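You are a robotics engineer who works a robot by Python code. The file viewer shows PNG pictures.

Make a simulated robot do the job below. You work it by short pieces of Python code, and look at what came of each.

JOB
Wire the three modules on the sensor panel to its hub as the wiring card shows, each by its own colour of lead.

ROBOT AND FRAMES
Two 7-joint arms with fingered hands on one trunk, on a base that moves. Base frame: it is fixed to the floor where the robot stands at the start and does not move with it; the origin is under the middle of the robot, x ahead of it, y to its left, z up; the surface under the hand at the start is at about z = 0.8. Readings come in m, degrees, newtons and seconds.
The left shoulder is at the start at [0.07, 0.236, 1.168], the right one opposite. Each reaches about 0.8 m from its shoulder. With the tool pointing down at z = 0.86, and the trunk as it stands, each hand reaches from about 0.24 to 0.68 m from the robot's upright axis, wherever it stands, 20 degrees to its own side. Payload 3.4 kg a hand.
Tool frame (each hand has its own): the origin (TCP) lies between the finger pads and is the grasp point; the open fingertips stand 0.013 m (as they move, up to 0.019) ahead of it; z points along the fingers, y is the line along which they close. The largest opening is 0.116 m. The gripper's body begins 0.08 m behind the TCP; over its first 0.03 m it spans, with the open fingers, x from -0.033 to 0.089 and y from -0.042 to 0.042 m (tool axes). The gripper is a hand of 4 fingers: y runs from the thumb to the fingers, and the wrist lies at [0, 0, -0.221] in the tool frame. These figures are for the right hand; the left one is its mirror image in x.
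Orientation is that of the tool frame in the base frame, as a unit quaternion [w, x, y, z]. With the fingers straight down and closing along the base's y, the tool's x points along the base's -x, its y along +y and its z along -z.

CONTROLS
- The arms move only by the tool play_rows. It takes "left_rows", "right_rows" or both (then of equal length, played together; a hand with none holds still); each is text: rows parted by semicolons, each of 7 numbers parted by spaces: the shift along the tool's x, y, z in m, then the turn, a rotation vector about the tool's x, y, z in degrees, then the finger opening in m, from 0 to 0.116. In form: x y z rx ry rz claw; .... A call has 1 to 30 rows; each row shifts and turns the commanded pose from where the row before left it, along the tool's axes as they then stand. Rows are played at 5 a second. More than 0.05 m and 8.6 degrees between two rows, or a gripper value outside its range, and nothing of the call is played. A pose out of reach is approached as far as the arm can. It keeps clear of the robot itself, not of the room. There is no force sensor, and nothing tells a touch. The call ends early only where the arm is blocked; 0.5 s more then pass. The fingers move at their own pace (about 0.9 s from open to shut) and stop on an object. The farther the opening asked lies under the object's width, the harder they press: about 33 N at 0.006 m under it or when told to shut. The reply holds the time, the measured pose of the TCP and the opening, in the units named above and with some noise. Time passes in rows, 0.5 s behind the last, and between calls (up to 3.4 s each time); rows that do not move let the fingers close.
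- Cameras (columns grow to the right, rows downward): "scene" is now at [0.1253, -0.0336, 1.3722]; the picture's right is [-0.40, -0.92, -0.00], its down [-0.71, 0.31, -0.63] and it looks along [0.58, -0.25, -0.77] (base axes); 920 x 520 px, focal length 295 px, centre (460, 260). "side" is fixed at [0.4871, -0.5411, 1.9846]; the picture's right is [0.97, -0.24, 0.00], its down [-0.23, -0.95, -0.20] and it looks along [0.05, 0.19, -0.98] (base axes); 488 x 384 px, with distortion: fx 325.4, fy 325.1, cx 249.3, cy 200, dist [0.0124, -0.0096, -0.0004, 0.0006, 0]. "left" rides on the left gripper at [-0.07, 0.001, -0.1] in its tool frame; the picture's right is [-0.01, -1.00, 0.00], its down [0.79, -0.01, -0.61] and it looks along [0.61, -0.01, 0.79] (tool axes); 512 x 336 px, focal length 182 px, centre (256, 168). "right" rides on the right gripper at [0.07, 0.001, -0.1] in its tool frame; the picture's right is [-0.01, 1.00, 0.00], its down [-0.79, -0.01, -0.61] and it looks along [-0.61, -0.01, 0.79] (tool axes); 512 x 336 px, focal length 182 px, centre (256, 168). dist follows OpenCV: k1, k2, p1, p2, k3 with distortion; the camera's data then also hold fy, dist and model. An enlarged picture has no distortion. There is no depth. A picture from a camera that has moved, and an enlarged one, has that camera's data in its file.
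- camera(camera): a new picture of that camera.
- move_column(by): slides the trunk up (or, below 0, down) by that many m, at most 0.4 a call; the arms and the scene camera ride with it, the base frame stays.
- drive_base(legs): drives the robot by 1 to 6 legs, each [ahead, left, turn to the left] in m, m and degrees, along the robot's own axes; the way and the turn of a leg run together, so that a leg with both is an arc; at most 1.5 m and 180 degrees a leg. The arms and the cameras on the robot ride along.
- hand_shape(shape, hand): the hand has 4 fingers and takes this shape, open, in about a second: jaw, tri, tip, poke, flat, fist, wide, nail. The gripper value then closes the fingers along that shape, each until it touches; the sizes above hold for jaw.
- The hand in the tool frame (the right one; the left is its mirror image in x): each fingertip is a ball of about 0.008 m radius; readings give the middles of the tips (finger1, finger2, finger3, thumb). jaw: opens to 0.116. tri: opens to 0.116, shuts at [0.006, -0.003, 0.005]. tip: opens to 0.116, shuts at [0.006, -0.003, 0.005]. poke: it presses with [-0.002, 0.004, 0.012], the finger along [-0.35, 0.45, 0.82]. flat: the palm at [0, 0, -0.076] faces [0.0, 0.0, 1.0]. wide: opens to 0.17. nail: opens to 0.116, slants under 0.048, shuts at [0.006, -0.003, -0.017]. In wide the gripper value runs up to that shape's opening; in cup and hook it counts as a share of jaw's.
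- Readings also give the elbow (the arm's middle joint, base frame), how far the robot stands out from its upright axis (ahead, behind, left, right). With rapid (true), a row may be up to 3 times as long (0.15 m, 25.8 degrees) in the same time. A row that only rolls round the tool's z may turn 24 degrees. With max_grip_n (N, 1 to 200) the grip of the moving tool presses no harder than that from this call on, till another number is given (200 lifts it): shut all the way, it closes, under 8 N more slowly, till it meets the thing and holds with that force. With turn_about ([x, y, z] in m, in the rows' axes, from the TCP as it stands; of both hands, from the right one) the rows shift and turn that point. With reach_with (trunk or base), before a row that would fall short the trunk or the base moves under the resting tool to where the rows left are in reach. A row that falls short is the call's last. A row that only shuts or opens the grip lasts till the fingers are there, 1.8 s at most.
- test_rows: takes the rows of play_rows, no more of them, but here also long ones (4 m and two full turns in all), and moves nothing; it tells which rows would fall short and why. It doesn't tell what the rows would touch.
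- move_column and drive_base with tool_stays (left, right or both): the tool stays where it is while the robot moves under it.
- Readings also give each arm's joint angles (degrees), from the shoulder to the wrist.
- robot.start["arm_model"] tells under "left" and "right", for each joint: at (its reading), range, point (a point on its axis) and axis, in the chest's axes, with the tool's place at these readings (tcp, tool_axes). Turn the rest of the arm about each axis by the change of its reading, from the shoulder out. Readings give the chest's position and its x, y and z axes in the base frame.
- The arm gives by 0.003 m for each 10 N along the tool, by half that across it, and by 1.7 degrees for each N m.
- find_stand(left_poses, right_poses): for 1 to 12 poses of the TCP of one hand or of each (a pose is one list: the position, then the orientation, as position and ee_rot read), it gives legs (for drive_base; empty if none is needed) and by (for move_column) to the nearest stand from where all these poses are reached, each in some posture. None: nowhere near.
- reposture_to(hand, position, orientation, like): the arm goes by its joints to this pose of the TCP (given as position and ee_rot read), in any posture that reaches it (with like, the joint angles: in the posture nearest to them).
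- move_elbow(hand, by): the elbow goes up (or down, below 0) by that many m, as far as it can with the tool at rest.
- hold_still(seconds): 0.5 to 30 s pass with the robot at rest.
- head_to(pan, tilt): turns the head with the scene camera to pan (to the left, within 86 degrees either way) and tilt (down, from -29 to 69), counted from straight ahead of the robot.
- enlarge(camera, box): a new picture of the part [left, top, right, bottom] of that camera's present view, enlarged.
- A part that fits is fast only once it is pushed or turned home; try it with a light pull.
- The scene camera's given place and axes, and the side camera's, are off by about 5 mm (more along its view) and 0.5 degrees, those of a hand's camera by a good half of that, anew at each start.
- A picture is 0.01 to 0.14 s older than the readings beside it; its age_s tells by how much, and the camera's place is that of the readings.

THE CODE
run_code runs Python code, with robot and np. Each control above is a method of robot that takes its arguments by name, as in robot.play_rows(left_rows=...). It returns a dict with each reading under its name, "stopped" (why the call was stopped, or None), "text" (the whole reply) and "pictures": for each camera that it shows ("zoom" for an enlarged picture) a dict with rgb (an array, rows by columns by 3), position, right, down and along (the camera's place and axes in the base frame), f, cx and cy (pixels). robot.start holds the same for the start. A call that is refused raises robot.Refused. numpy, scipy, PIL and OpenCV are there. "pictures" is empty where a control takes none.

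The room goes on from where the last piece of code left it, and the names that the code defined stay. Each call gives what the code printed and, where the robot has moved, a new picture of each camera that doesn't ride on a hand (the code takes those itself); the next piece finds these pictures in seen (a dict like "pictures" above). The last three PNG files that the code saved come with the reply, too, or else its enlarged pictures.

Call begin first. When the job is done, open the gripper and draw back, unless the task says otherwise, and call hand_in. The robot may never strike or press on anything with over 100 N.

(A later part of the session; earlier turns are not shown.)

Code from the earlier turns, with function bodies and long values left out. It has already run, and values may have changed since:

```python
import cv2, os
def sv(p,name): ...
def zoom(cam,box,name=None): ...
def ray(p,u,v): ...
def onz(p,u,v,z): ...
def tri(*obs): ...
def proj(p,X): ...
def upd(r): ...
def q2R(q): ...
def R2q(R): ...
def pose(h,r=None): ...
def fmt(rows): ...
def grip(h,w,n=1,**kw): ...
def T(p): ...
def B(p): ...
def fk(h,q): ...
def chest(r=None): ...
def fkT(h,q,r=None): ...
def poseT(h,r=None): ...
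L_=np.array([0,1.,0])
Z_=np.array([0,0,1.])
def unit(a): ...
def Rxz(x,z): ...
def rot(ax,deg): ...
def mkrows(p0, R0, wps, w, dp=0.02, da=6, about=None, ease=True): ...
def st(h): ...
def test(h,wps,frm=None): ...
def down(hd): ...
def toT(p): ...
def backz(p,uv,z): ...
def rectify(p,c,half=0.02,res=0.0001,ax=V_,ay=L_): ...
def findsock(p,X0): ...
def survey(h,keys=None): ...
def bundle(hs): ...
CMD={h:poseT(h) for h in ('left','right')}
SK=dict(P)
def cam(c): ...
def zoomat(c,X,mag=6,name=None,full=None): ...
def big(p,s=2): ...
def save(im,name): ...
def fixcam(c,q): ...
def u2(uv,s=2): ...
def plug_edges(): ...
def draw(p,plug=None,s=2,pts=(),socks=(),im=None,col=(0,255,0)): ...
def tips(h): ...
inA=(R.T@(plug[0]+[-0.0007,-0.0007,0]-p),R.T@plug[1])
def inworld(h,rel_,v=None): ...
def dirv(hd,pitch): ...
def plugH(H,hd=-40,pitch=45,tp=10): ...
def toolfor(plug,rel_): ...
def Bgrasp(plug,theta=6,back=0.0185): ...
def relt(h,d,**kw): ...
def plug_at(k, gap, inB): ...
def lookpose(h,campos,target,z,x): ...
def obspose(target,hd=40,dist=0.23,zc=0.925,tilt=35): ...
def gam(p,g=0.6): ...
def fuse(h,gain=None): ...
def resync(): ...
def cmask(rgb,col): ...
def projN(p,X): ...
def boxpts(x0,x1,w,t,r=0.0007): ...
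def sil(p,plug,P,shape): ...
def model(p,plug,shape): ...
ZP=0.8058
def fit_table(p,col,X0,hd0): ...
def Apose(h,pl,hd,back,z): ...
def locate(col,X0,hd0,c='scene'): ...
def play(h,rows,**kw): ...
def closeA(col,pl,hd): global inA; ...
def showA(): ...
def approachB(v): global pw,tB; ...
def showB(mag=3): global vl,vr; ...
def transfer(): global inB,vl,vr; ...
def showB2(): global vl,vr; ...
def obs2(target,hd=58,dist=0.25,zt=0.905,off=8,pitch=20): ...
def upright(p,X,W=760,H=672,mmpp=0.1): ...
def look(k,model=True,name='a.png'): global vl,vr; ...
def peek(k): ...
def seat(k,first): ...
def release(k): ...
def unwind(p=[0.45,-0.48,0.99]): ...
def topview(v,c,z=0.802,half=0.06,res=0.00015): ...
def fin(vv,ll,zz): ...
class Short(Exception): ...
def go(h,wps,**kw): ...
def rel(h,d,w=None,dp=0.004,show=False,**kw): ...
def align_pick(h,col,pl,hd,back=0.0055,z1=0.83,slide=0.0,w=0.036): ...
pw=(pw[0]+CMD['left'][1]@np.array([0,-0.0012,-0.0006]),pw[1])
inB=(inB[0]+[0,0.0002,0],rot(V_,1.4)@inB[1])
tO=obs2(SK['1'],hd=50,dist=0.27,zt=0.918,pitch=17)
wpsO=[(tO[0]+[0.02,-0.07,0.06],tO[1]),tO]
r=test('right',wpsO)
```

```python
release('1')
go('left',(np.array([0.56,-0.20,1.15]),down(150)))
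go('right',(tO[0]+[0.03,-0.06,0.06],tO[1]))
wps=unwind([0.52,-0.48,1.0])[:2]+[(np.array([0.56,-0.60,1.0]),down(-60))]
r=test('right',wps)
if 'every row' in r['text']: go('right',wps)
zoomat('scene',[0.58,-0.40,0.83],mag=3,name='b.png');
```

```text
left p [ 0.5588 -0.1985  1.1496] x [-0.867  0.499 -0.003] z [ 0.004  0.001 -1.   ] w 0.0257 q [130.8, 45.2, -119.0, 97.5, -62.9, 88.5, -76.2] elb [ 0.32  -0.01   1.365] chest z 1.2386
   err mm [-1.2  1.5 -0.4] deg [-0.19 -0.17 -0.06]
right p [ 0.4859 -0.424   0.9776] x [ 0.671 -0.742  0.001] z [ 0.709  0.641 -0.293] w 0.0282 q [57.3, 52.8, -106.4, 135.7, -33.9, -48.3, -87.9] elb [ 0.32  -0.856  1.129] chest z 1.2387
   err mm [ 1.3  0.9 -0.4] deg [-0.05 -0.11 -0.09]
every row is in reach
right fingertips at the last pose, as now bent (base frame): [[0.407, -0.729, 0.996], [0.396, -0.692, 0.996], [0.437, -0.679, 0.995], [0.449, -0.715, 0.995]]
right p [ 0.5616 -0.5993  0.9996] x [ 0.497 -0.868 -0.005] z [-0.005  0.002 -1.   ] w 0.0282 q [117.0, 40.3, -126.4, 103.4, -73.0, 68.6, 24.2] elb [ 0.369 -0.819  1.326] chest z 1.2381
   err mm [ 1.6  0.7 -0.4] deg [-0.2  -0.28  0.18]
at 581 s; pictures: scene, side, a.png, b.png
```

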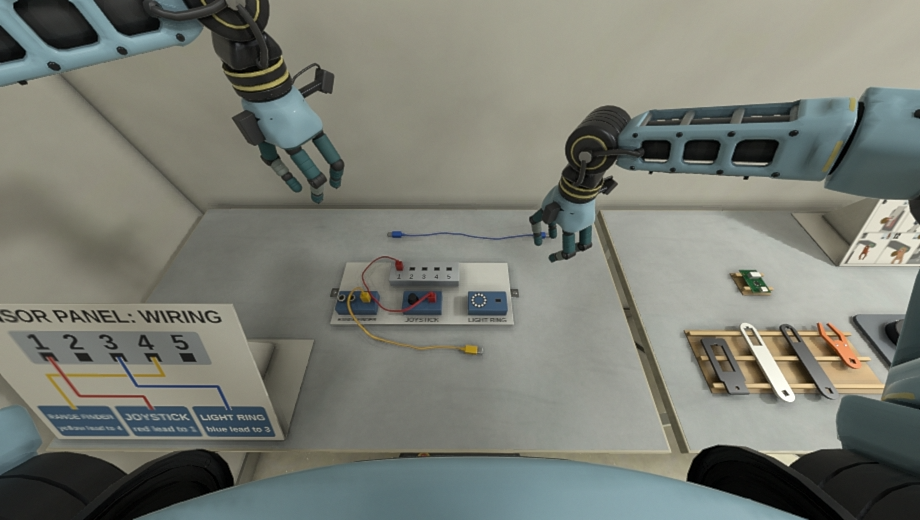

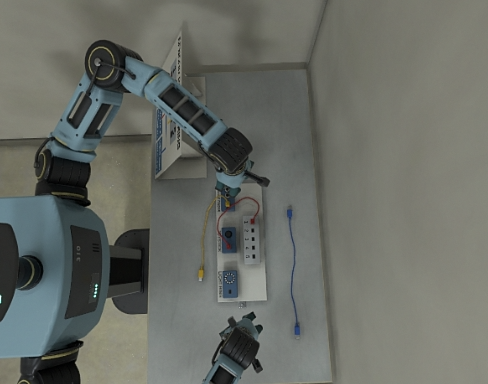

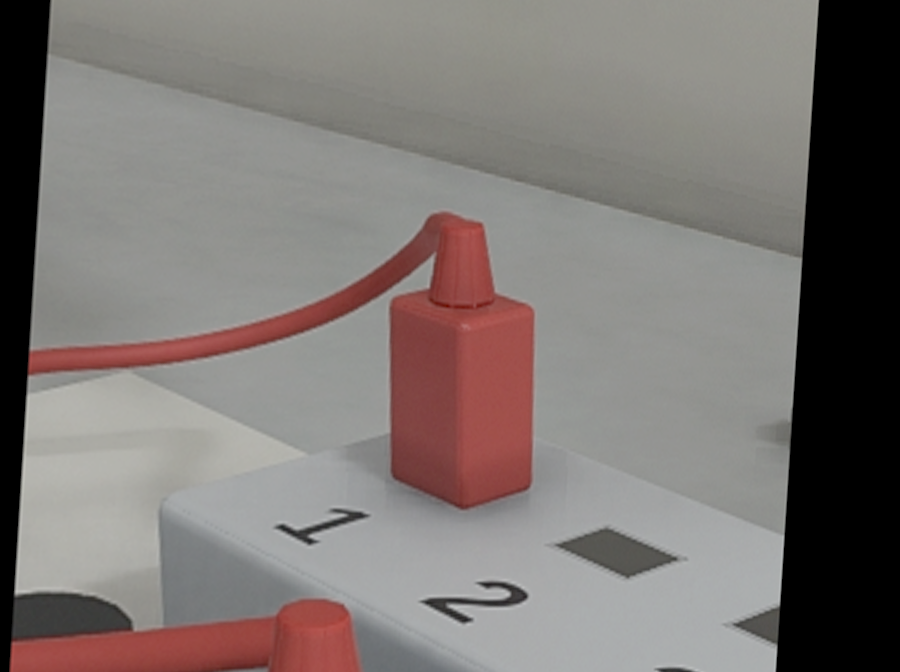

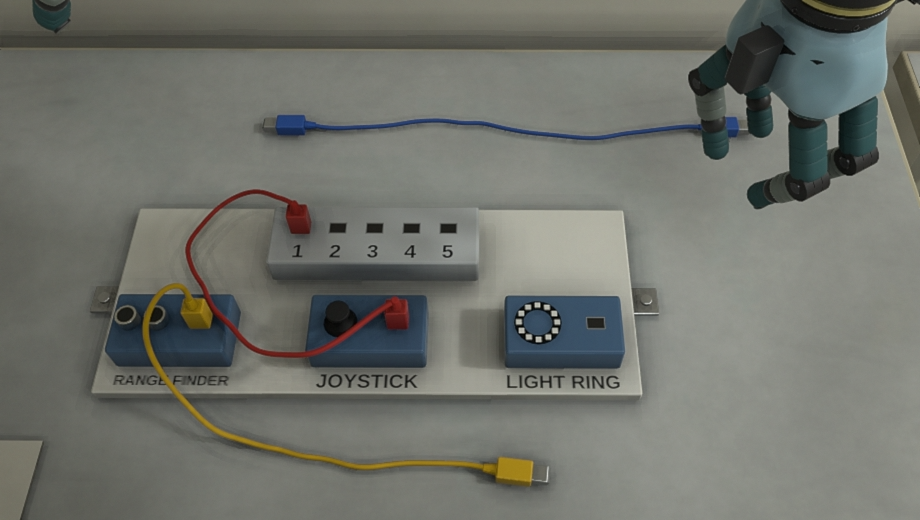

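```python
upd(robot.drive_base(legs=[[0.08,0,0]])); resync()
pl,hd=(np.array([0.745,-0.66,ZP]),rot(Z_,-90)),-90
t=Apose('right',pl,hd,0.0055,0.875)
r=test('right',[t,Apose('right',pl,hd,0.0055,0.812)])
go('right',t,w=0.05); upd(robot.hold_still(seconds=0.5))
v=zoomat('right',pl[0],mag=3.5); pl,hd=fit_table(v,'blue',pl[0],hd); save(draw(gam(v),pl),'a.png')
```

```text
robot [ 0.1669 -0.4262] 1.0
every row is in reach
right fingertips at the last pose, as now bent (base frame): [[0.565, -0.828, 0.807], [0.574, -0.791, 0.807], [0.616, -0.8, 0.806], [0.608, -0.837, 0.806]]
right p [ 0.7467 -0.6721  0.8743] x [-0.    -1.    -0.001] z [-0.004  0.001 -1.   ] w 0.0497 q [91.6, 30.9, -123.6, 62.7, -72.3, 62.0, 27.7] elb [ 0.488 -0.776  1.23 ] chest z 1.2418
   err mm [ 1.7  1.4 -0.7] deg [-0.25 -0.06  0.02]
fit [ 0.7435 -0.6582  0.8058] hd -90.1 res 0.14
at 586 s; pictures: scene, side, a.png
```

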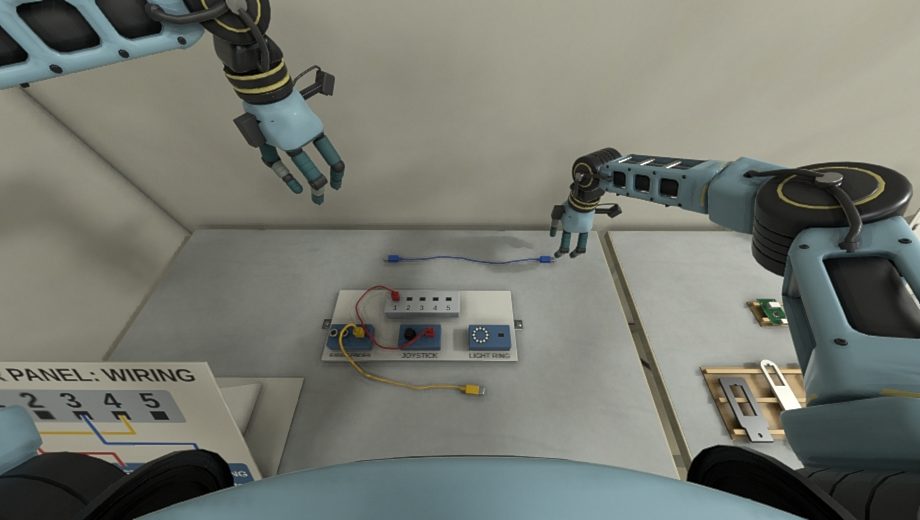

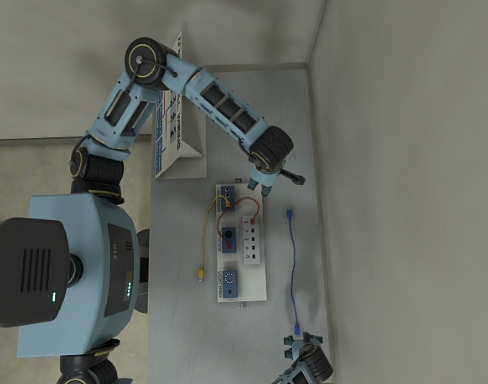

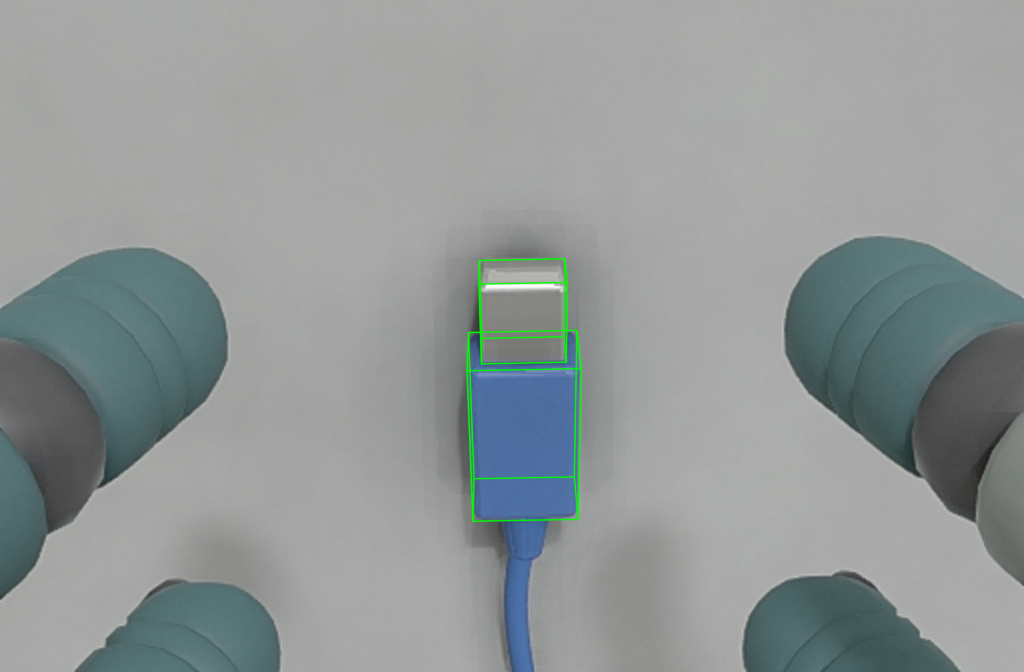

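```python
pl,hd,im=align_pick('right','blue',pl,hd); save(im,'b.png')
i1=closeA('blue',pl,hd)
go('right',[(np.array([0.72,-0.68,0.93]),down(-90)),(np.array([0.69,-0.72,1.05]),down(-90))],dp=0.01)
upd(robot.hold_still(seconds=0.5)); v,i2=showA(); save(np.hstack([i1,i2]),'a.png')
zoomat('scene',[0.68,-0.52,0.87],mag=3,name='c.png');
```

```text
fit [ 0.7432 -0.6583  0.8058] hd -89.9 res 0.20
move [ -1.    0.1 -15.9] [-0.1 -0.2  0.1]
right p [ 0.7433 -0.6718  0.8148] x [ 0.001 -1.     0.002] z [ 0.006 -0.002 -1.   ] w 0.0359 q [83.2, 27.3, -123.4, 55.3, -73.0, 56.5, 25.7] elb [ 0.495 -0.761  1.198] chest z 1.2418
   err mm [ 0.6 -0.2  1.1] deg [0.19 0.01 0.02]
0.009 [[0.0194, 0.0126, 0.0039], [-0.0195, 0.0143, 0.0044], [-0.0181, -0.0146, 0.005], [0.0188, -0.0124, 0.0047]]
fit [ 0.7437 -0.6579  0.8058] hd -90.5 res 0.19
inA [-0.0134 -0.      0.0092] [-0.3  0.2  0.6]
right p [ 0.6903 -0.7208  1.0495] x [ 0.001 -1.     0.003] z [ 0.    -0.003 -1.   ] w 0.009 q [119.7, 51.3, -125.0, 89.4, -71.7, 79.7, 31.7] elb [ 0.416 -0.855  1.318] chest z 1.2378
   err mm [ 0.3 -0.8 -0.5] deg [ 0.02  0.16 -0.07]
at 601 s; pictures: scene, side, b.png, a.png, c.png
```

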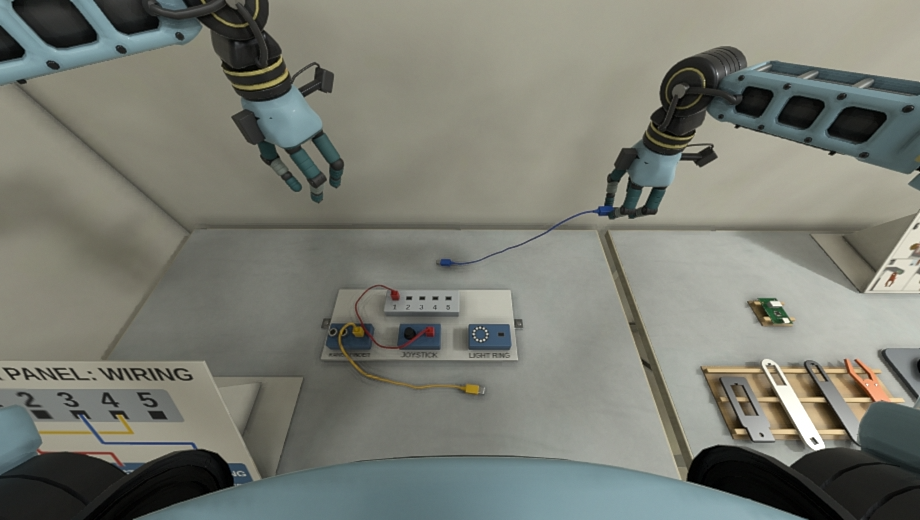

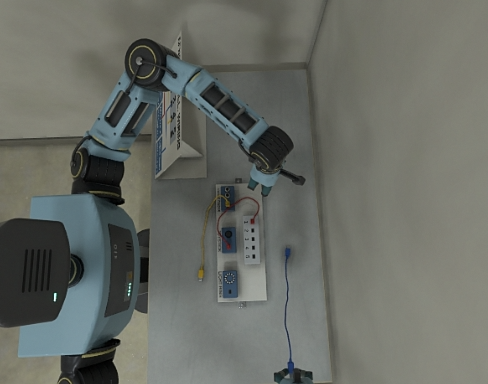

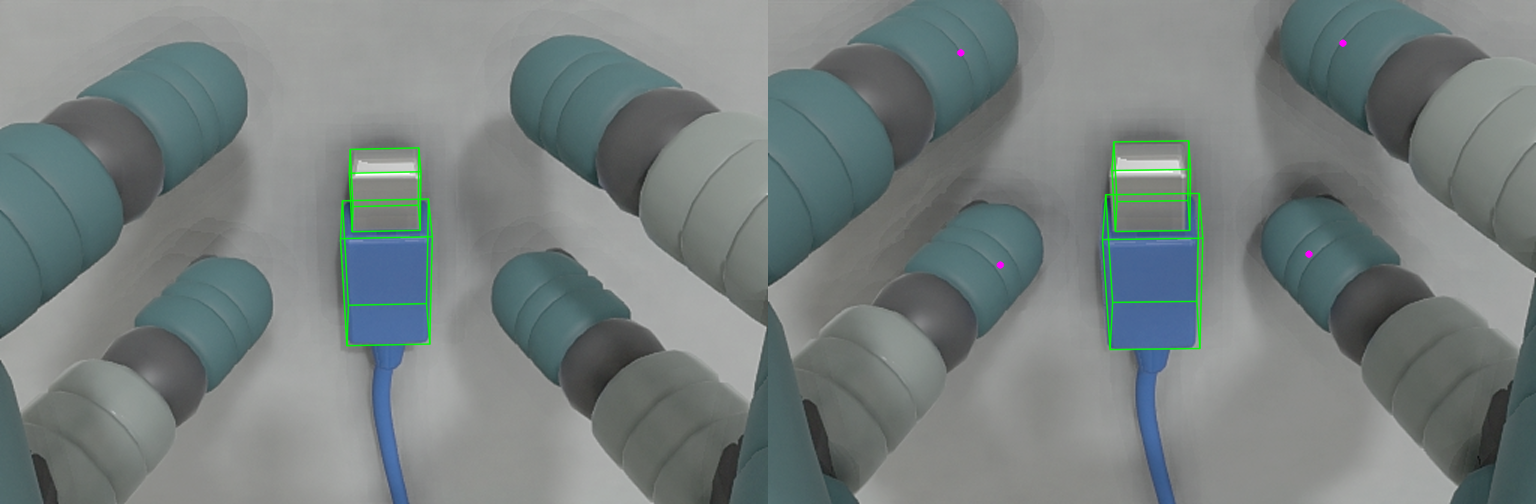

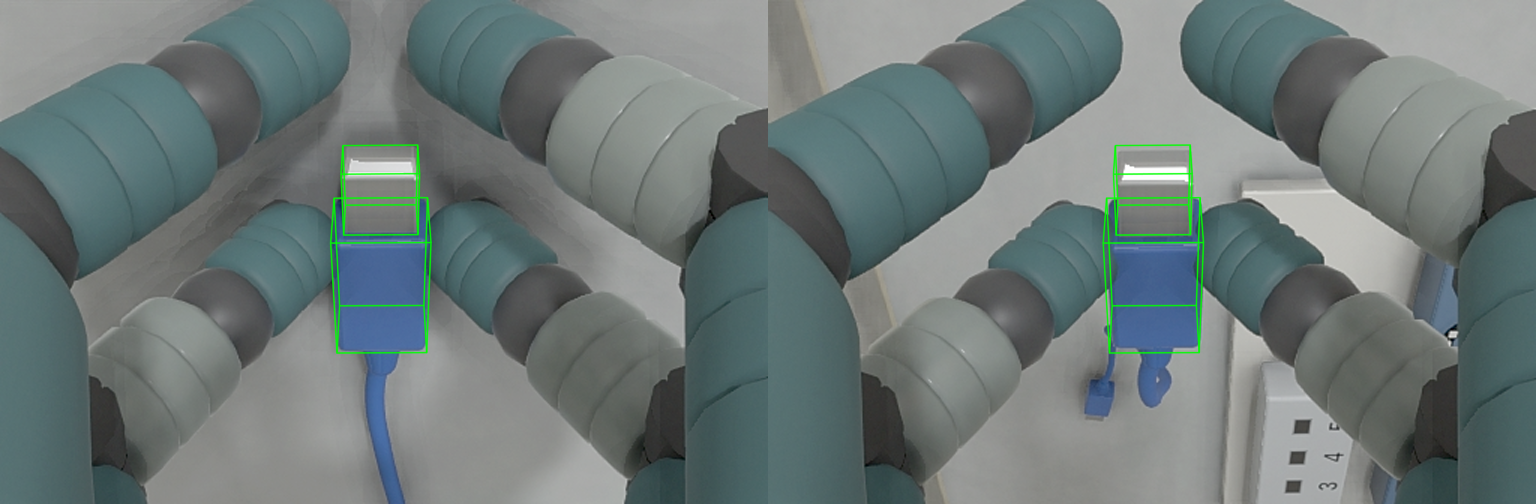

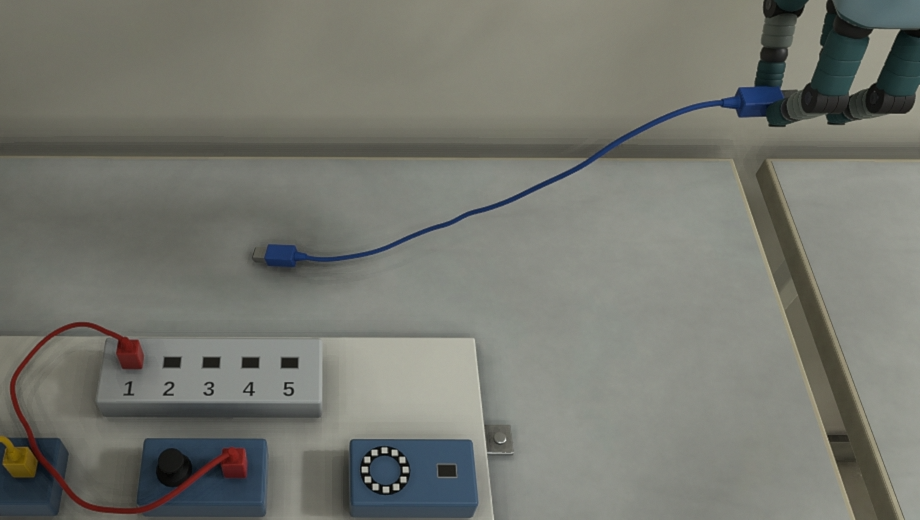

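```python
go('right',(np.array([0.70,-0.80,1.15]),down(-90)),dp=0.01)
i1=zoomat('scene',[0.68,-0.58,0.9],mag=2.5)['rgb']
go('right',[(np.array([0.60,-0.74,1.13]),down(-110)),(np.array([0.55,-0.62,1.11]),down(-70))],dp=0.01,da=4)
r=upd(robot.drive_base(legs=[[-0.07,0,0]],tool_stays='right')); resync()
pH=plugH([0.56,-0.50,1.05],hd=-42,pitch=38); tA=toolfor(pH,inA)
go('right',tA,dp=0.012,da=4); upd(robot.hold_still(seconds=1))
v,i2=showA(); save(i2,'a.png'); save(i1,'b.png')
zoomat('side',[0.65,-0.53,0.9],mag=3.5,name='c.png');
```

```text
right p [ 0.7001 -0.7988  1.1498] x [ 0.001 -1.     0.003] z [ 0.    -0.003 -1.   ] w 0.0088 q [126.7, 53.4, -121.0, 74.6, -69.9, 95.2, 17.1] elb [ 0.4   -0.862  1.337] chest z 1.2378
   err mm [ 0.1  1.2 -0.2] deg [ 0.02  0.16 -0.07]
right p [ 0.5499 -0.6193  1.1104] x [ 0.34  -0.94   0.006] z [ 0.004 -0.005 -1.   ] w 0.0089 q [133.3, 56.7, -118.6, 124.2, -66.8, 85.4, 41.7] elb [ 0.378 -0.873  1.349] chest z 1.2388
   err mm [-0.1  0.7  0.4] deg [0.14 0.33 0.13]
robot [ 0.0971 -0.4252] 0.8000000000000007
right p [ 0.5617 -0.5168  1.0427] x [ 0.592 -0.526 -0.611] z [ 0.577  0.805 -0.133] w 0.0089 q [23.7, 72.5, -53.3, 127.4, -141.5, -4.1, 58.8] elb [ 0.234 -0.911  1.147] chest z 1.2356
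   err mm [-0.9 -2.3 -0.3] deg [-0.2   0.    0.23]
at 621 s; pictures: scene, side, a.png, b.png, c.png
```

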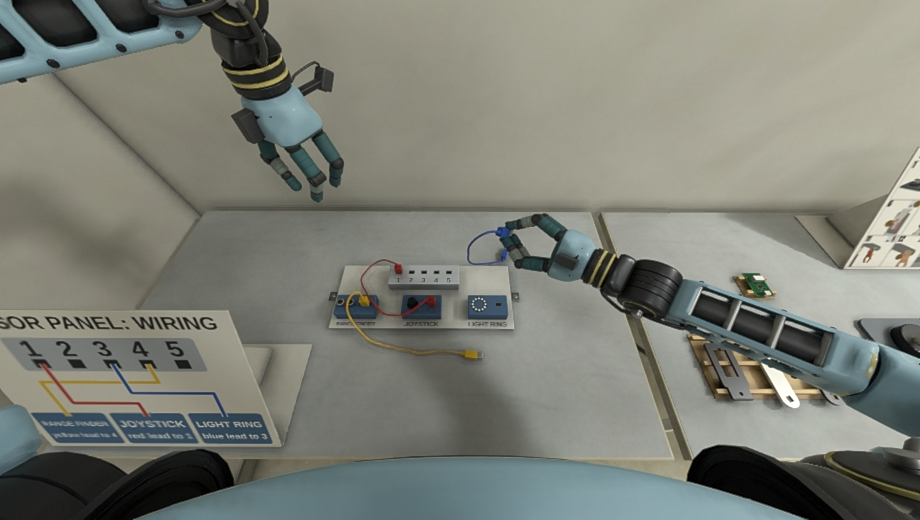

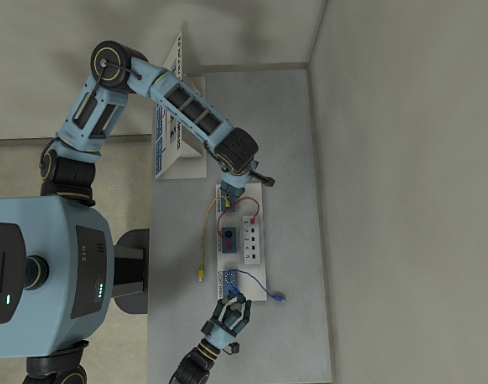

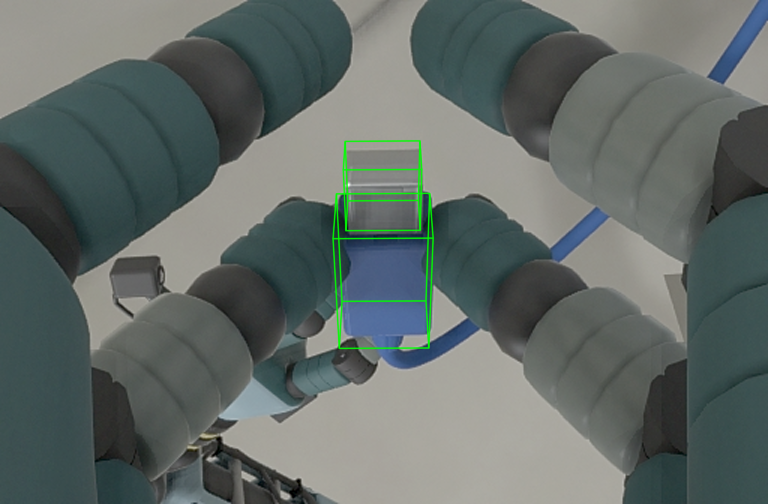

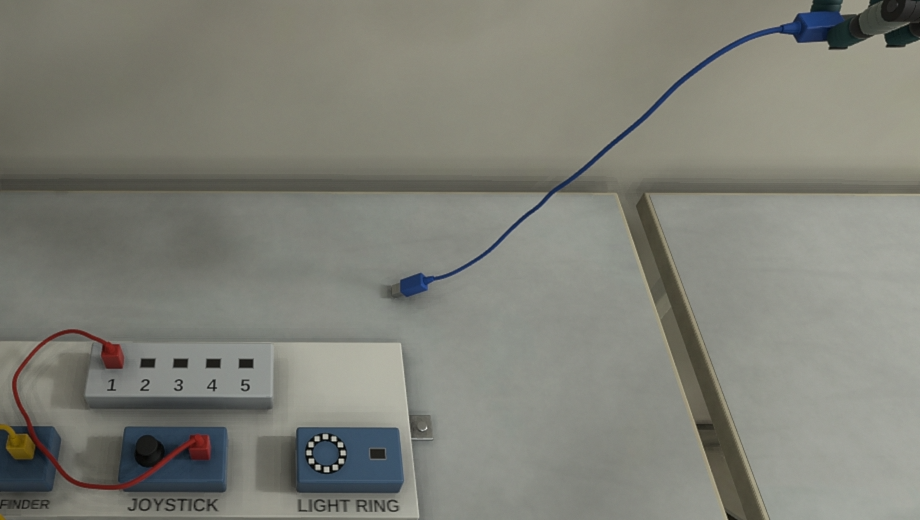

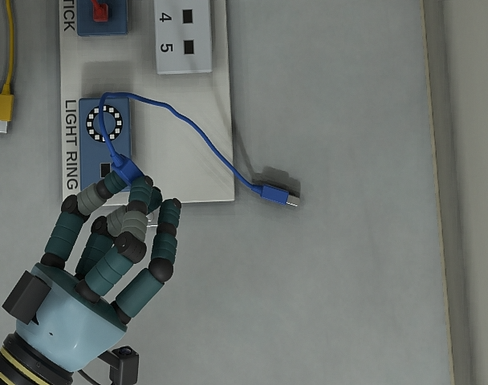

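```python
r=grip('right',0.004,n=2,max_grip_n=30); print(r['right_gripper_width'],r['right_fingertips'])
def pivotA(inA,deg):
    c=np.array([-0.019,0,0.0045]); Rp=rot([0,1,0],deg); return (c+Rp@(inA[0]-c),Rp@inA[1])
def fit_pivot(v,col):
    m=cv2.GaussianBlur(cmask(v['rgb'],col),(0,0),1.2); out=[]
    for d in np.arange(-24,24.1,1):
        pl=inworld('right',pivotA(inA,d),v); mm=cv2.GaussianBlur(model(v,pl,m.shape),(0,0),1.2)
        out.append((float(((mm-m)**2).sum()),d))
    print(sorted(out)[:3]); return min(out)[1]
v=zoomat('right',inworld('right',inA)[0]-0.008*inworld('right',inA)[1][:,0],mag=5); d=fit_pivot(v,'blue')
save(np.hstack([draw(gam(v),inworld('right',pivotA(inA,dd),v))[:,250:774] for dd in (7,10,13)]),'a.png')
vs=zoomat('scene',pH[0],mag=6); save(vs['rgb'],'b.png')
```

```text
0.0078 [[0.0187, 0.0039, 0.0006], [-0.0183, 0.0136, 0.0054], [-0.0193, -0.0129, 0.0049], [0.0192, -0.0064, 0.0013]]
[(4943.7607421875, np.float64(8.0)), (4955.39453125, np.float64(9.0)), (4992.15625, np.float64(7.0))]
at 622 s; pictures: scene, side, a.png, b.png
```

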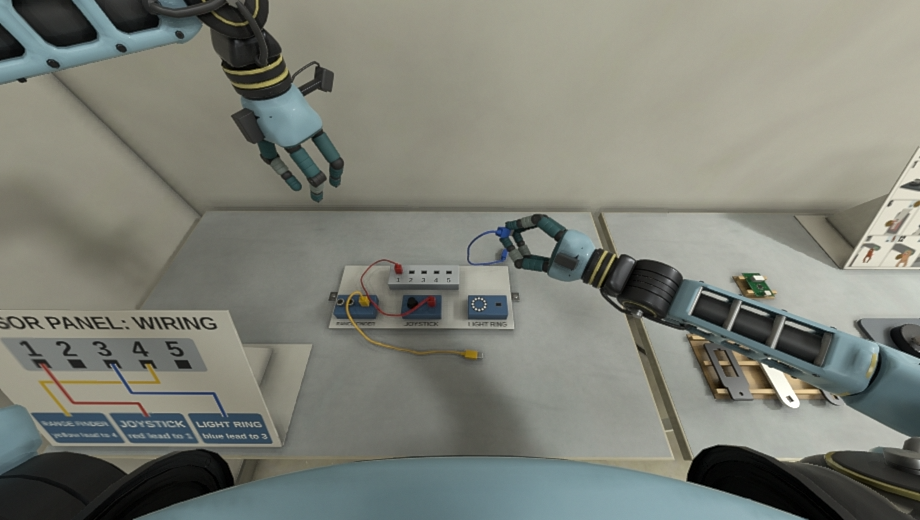

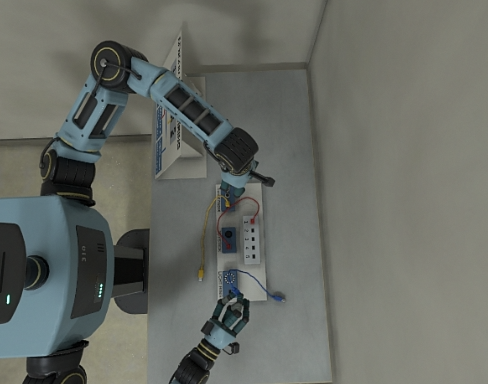

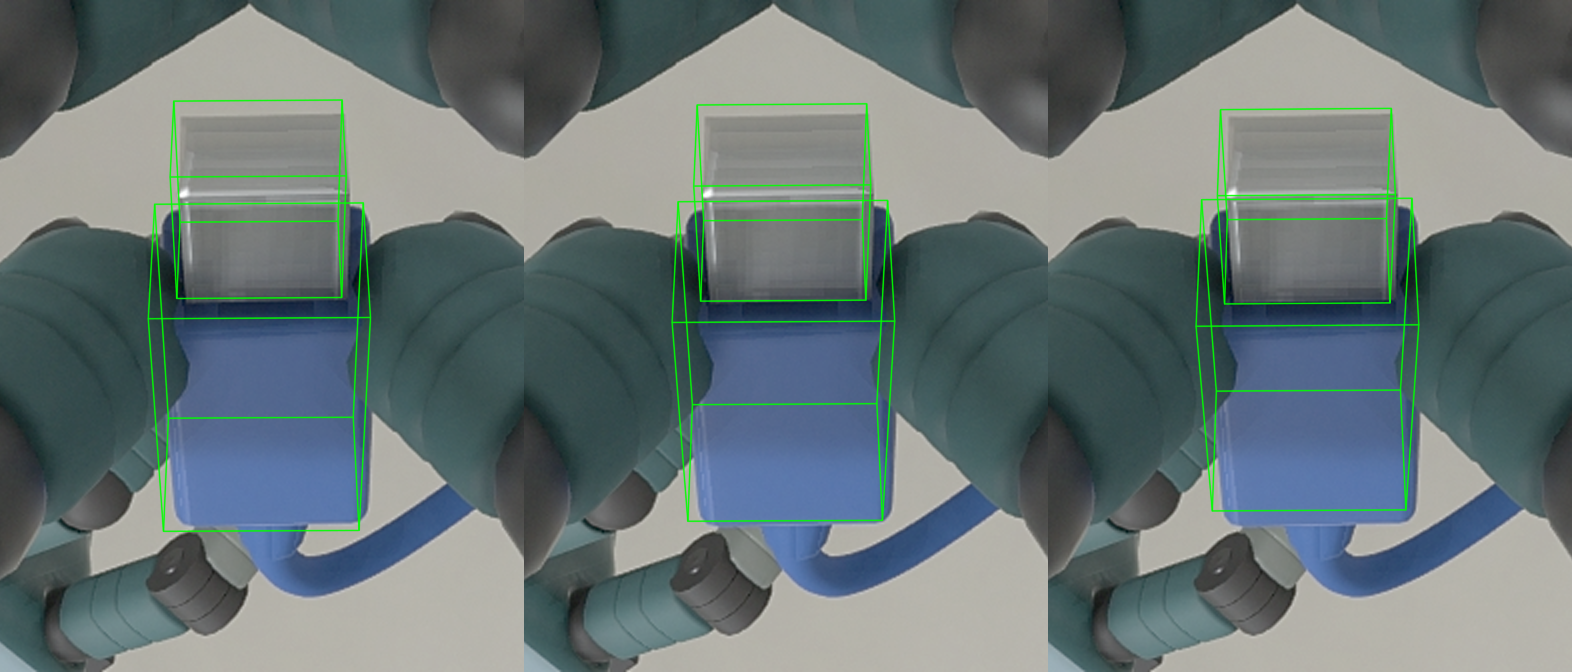

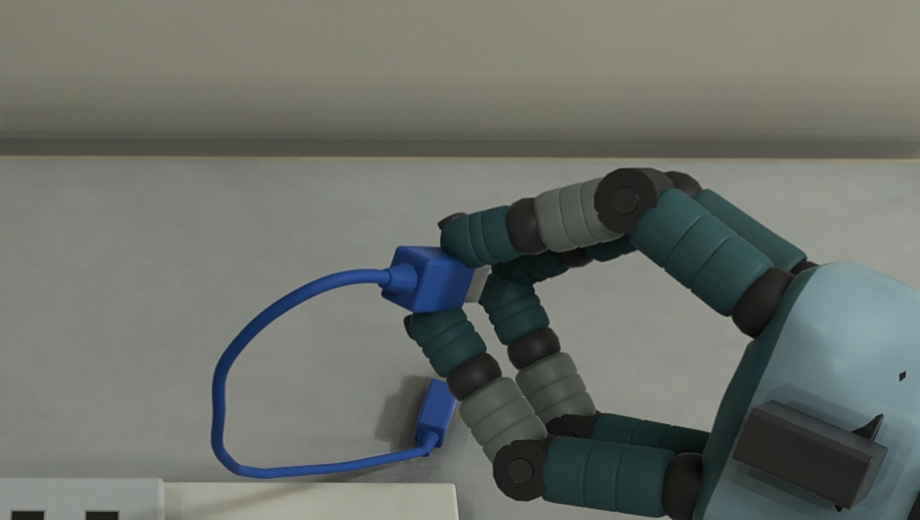

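```python
inA=pivotA(inA,10); inA=(inA[0]+[-0.0003,0.0006,0],inA[1])
approachB(v)
zoomat('side',pH[0],mag=6,name='b.png');
```

```text
left p [ 0.5531 -0.4582  1.1622] x [-0.521  0.213 -0.827] z [ 0.526 -0.683 -0.507] w 0.0275 q [118.0, 43.3, -110.4, 130.4, -127.0, 31.5, -10.6] elb [ 0.361 -0.018  1.336] chest z 1.2429
   err mm [ 0.4 -1.5 -0.5] deg [0.03 0.18 0.09]
left p [ 0.5457 -0.4759  1.0905] x [-0.521  0.213 -0.827] z [ 0.526 -0.683 -0.507] w 0.0275 q [102.7, 39.2, -109.8, 129.9, -148.8, 36.1, -0.4] elb [ 0.389 -0.031  1.281] chest z 1.2419
   err mm [ 0.5 -1.   0.2] deg [0.03 0.18 0.09]
plug in B [20.8  0.  45.5]
at 628 s; pictures: scene, side, a.png, b.png
```

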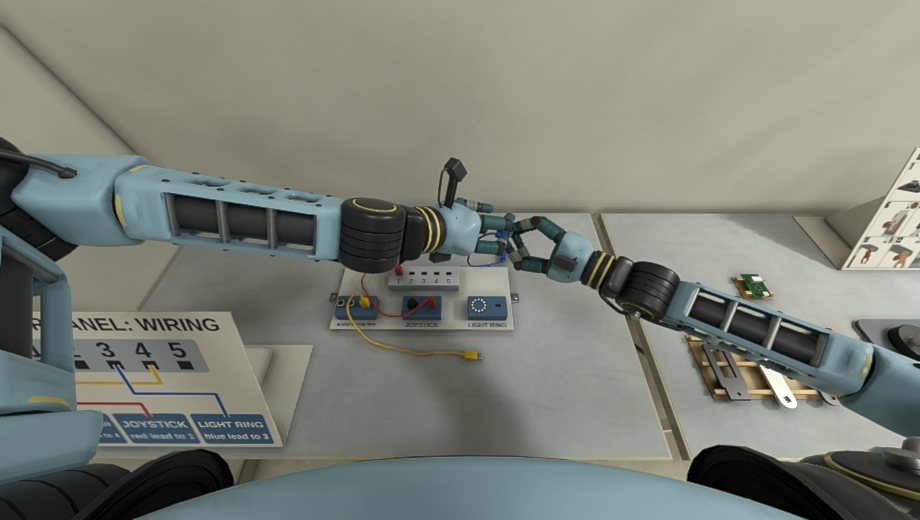

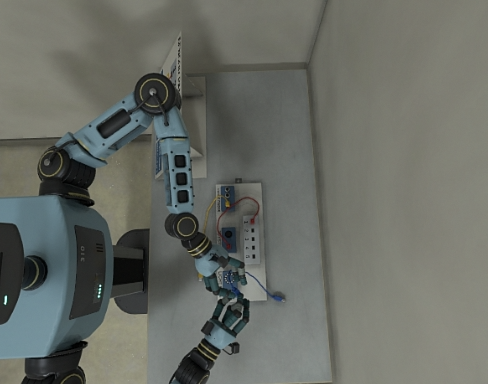

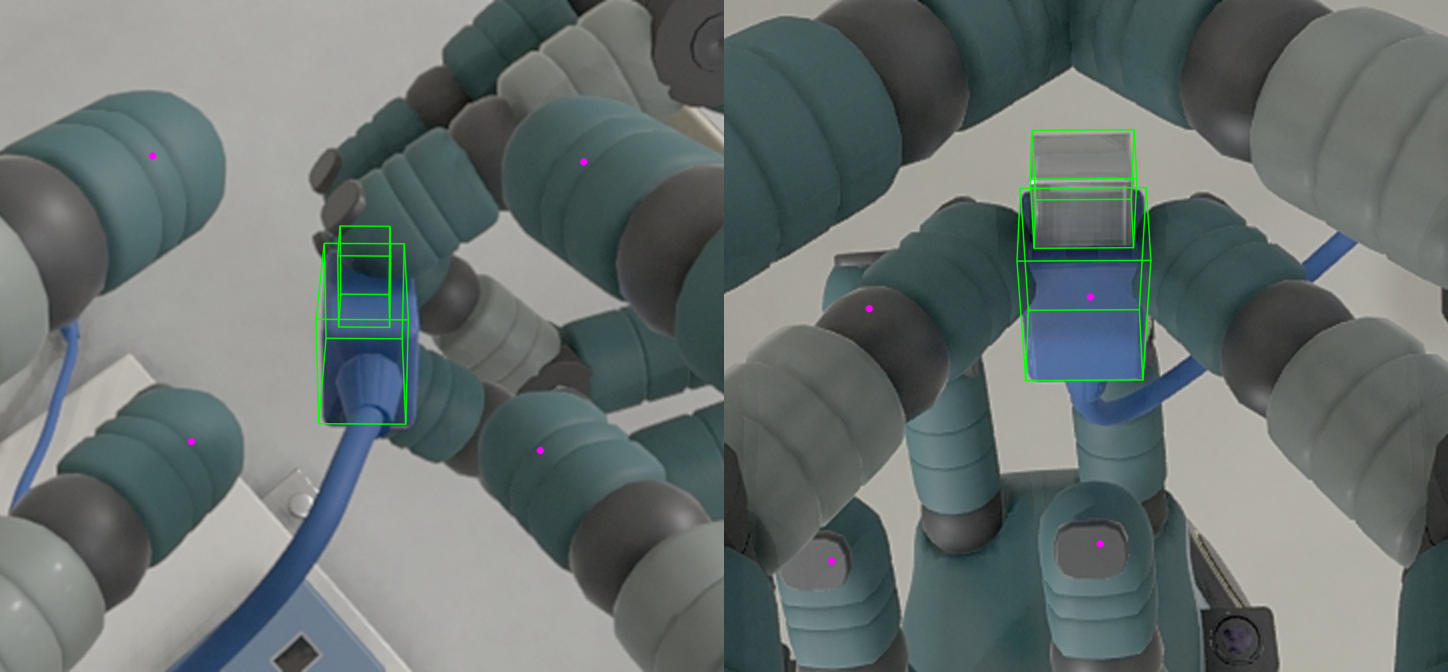

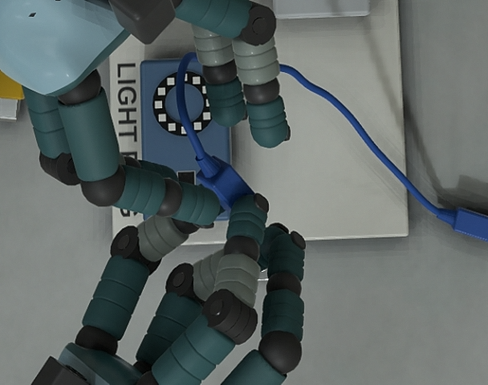

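```python
pw=(pw[0]+CMD['left'][1]@np.array([0,-0.0009,0]),pw[1])
relt('left',[0.0003,-0.0011,0.0245],dp=0.006); upd(robot.hold_still(seconds=0.5)); showB()
```

```text
plug in B [19.9  0.2 21.8]
at 631 s; pictures: scene, side, a.png
```

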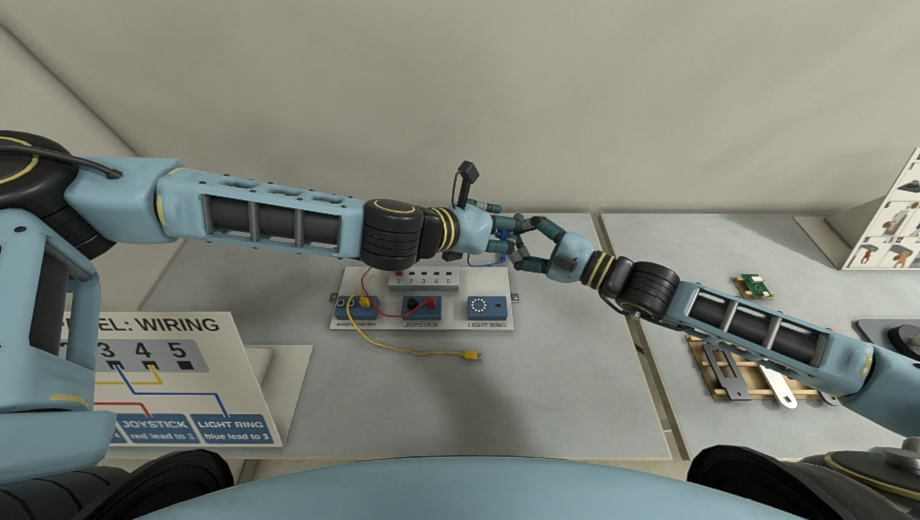

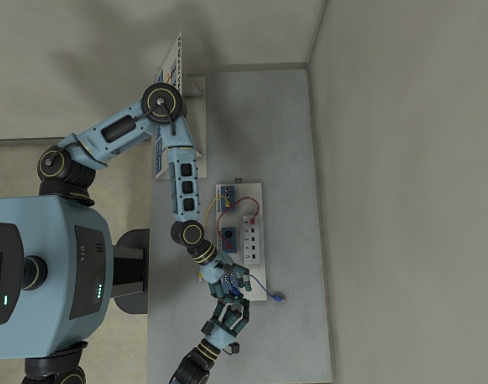

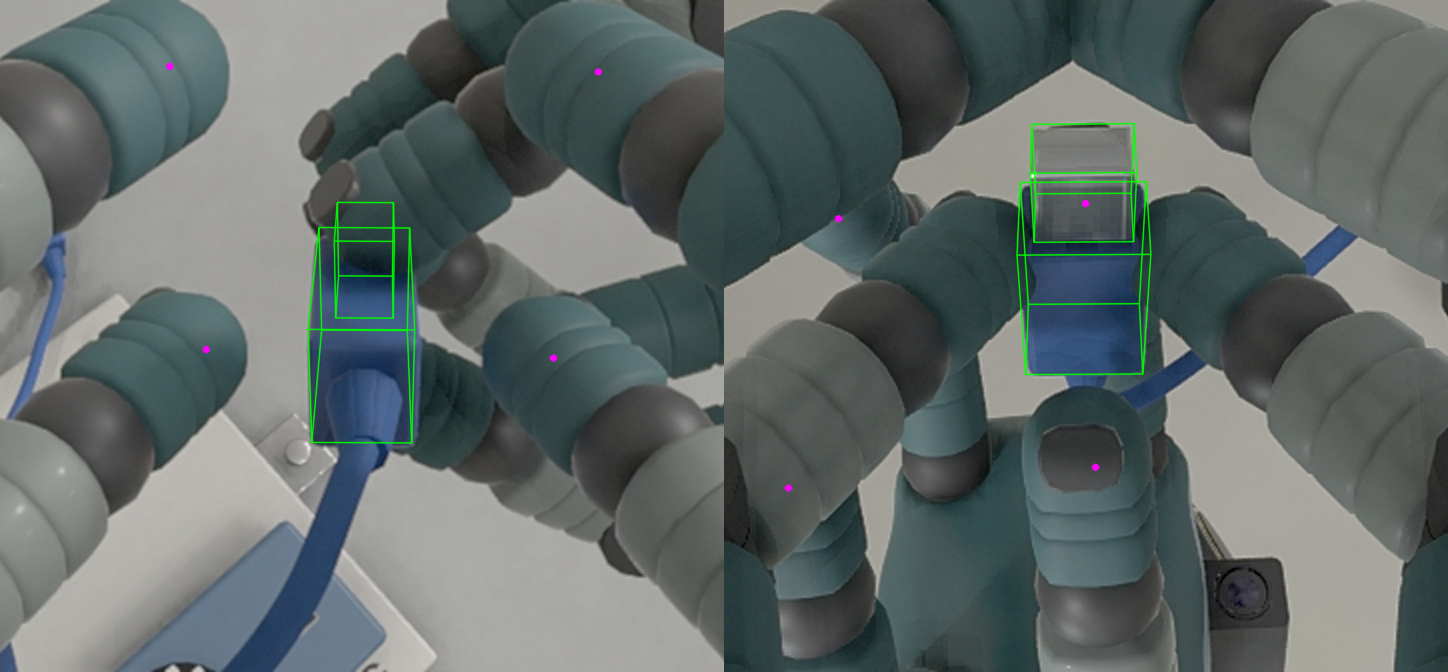

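```python
relt('left',[-0.0005,0,0.001]); vl=cam('left'); transfer()
```

```text
0.0016 [[-0.0187, 0.0065, 0.0043], [0.0198, 0.0113, 0.0038], [0.019, -0.0106, 0.0037], [-0.0187, -0.0025, 0.0031]]
inB [20.0914  0.6387 20.9252] [[ 0.103 -0.995  0.001]
 [-0.004 -0.001 -1.   ]
 [ 0.995  0.103 -0.004]]
at 639 s; pictures: scene, side, a.png
```

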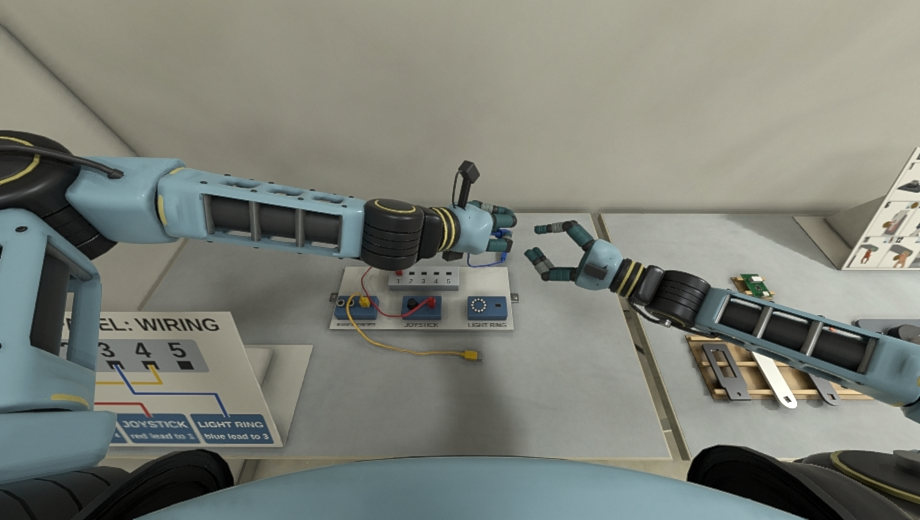

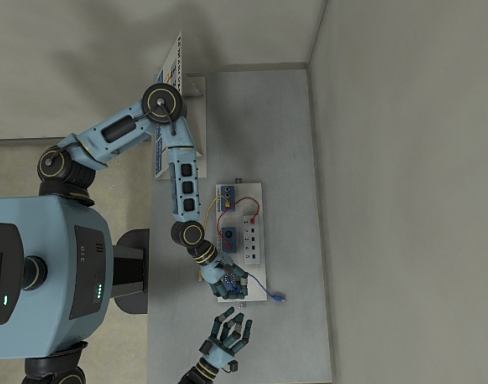

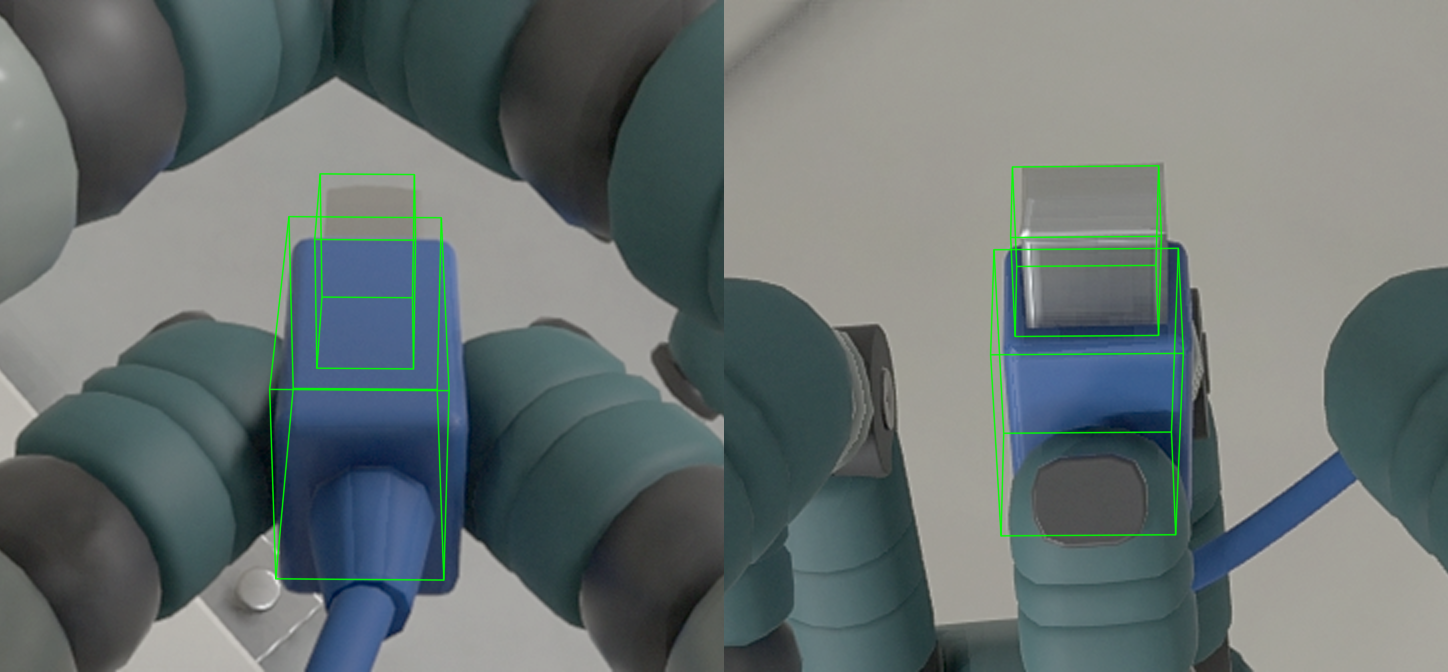

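```python
inB=(inB[0]+[0.0009,-0.00075,-0.0007],inB[1])
relt('right',[0,0,-0.07],dp=0.02)
tI=toolfor(plug_at('3',0.02,inB),inB)
go('left',[(np.array([0.64,-0.44,1.08]),rot(L_,-15)@rot(Z_,30)@tI[1]),(np.array([0.71,-0.35,1.02]),tI[1])],dp=0.012,da=5)
go('left',(np.array([0.71,-0.345,0.95]),tI[1]),dp=0.01)
zoomat('scene',[0.66,-0.42,0.85],mag=4,name='b.png'); zoomat('side',[0.68,-0.45,0.85],mag=4,name='c.png');
vl=zoomat('left',inworld('left',inB)[0],mag=3); save(draw(gam(vl),inworld('left',inB,vl)),'a.png')
```

```text
left p [ 0.711  -0.3497  1.0191] x [-0.001  0.994 -0.105] z [ 0.003 -0.105 -0.994] w 0.0016 q [98.5, 5.0, -113.1, 41.7, -62.4, 78.4, -148.3] elb [ 0.439 -0.186  1.272] chest z 1.243
   err mm [ 1.   0.3 -0.9] deg [ 0.1  -0.08 -0.01]
left p [ 0.7097 -0.3443  0.9489] x [-0.001  0.995 -0.103] z [ 0.004 -0.103 -0.995] w 0.0016 q [91.2, 4.4, -114.4, 39.9, -65.0, 72.3, -149.6] elb [ 0.438 -0.189  1.237] chest z 1.243
   err mm [-0.3  0.7 -1.1] deg [ 0.03  0.01 -0.01]
at 649 s; pictures: scene, side, b.png, c.png, a.png
```

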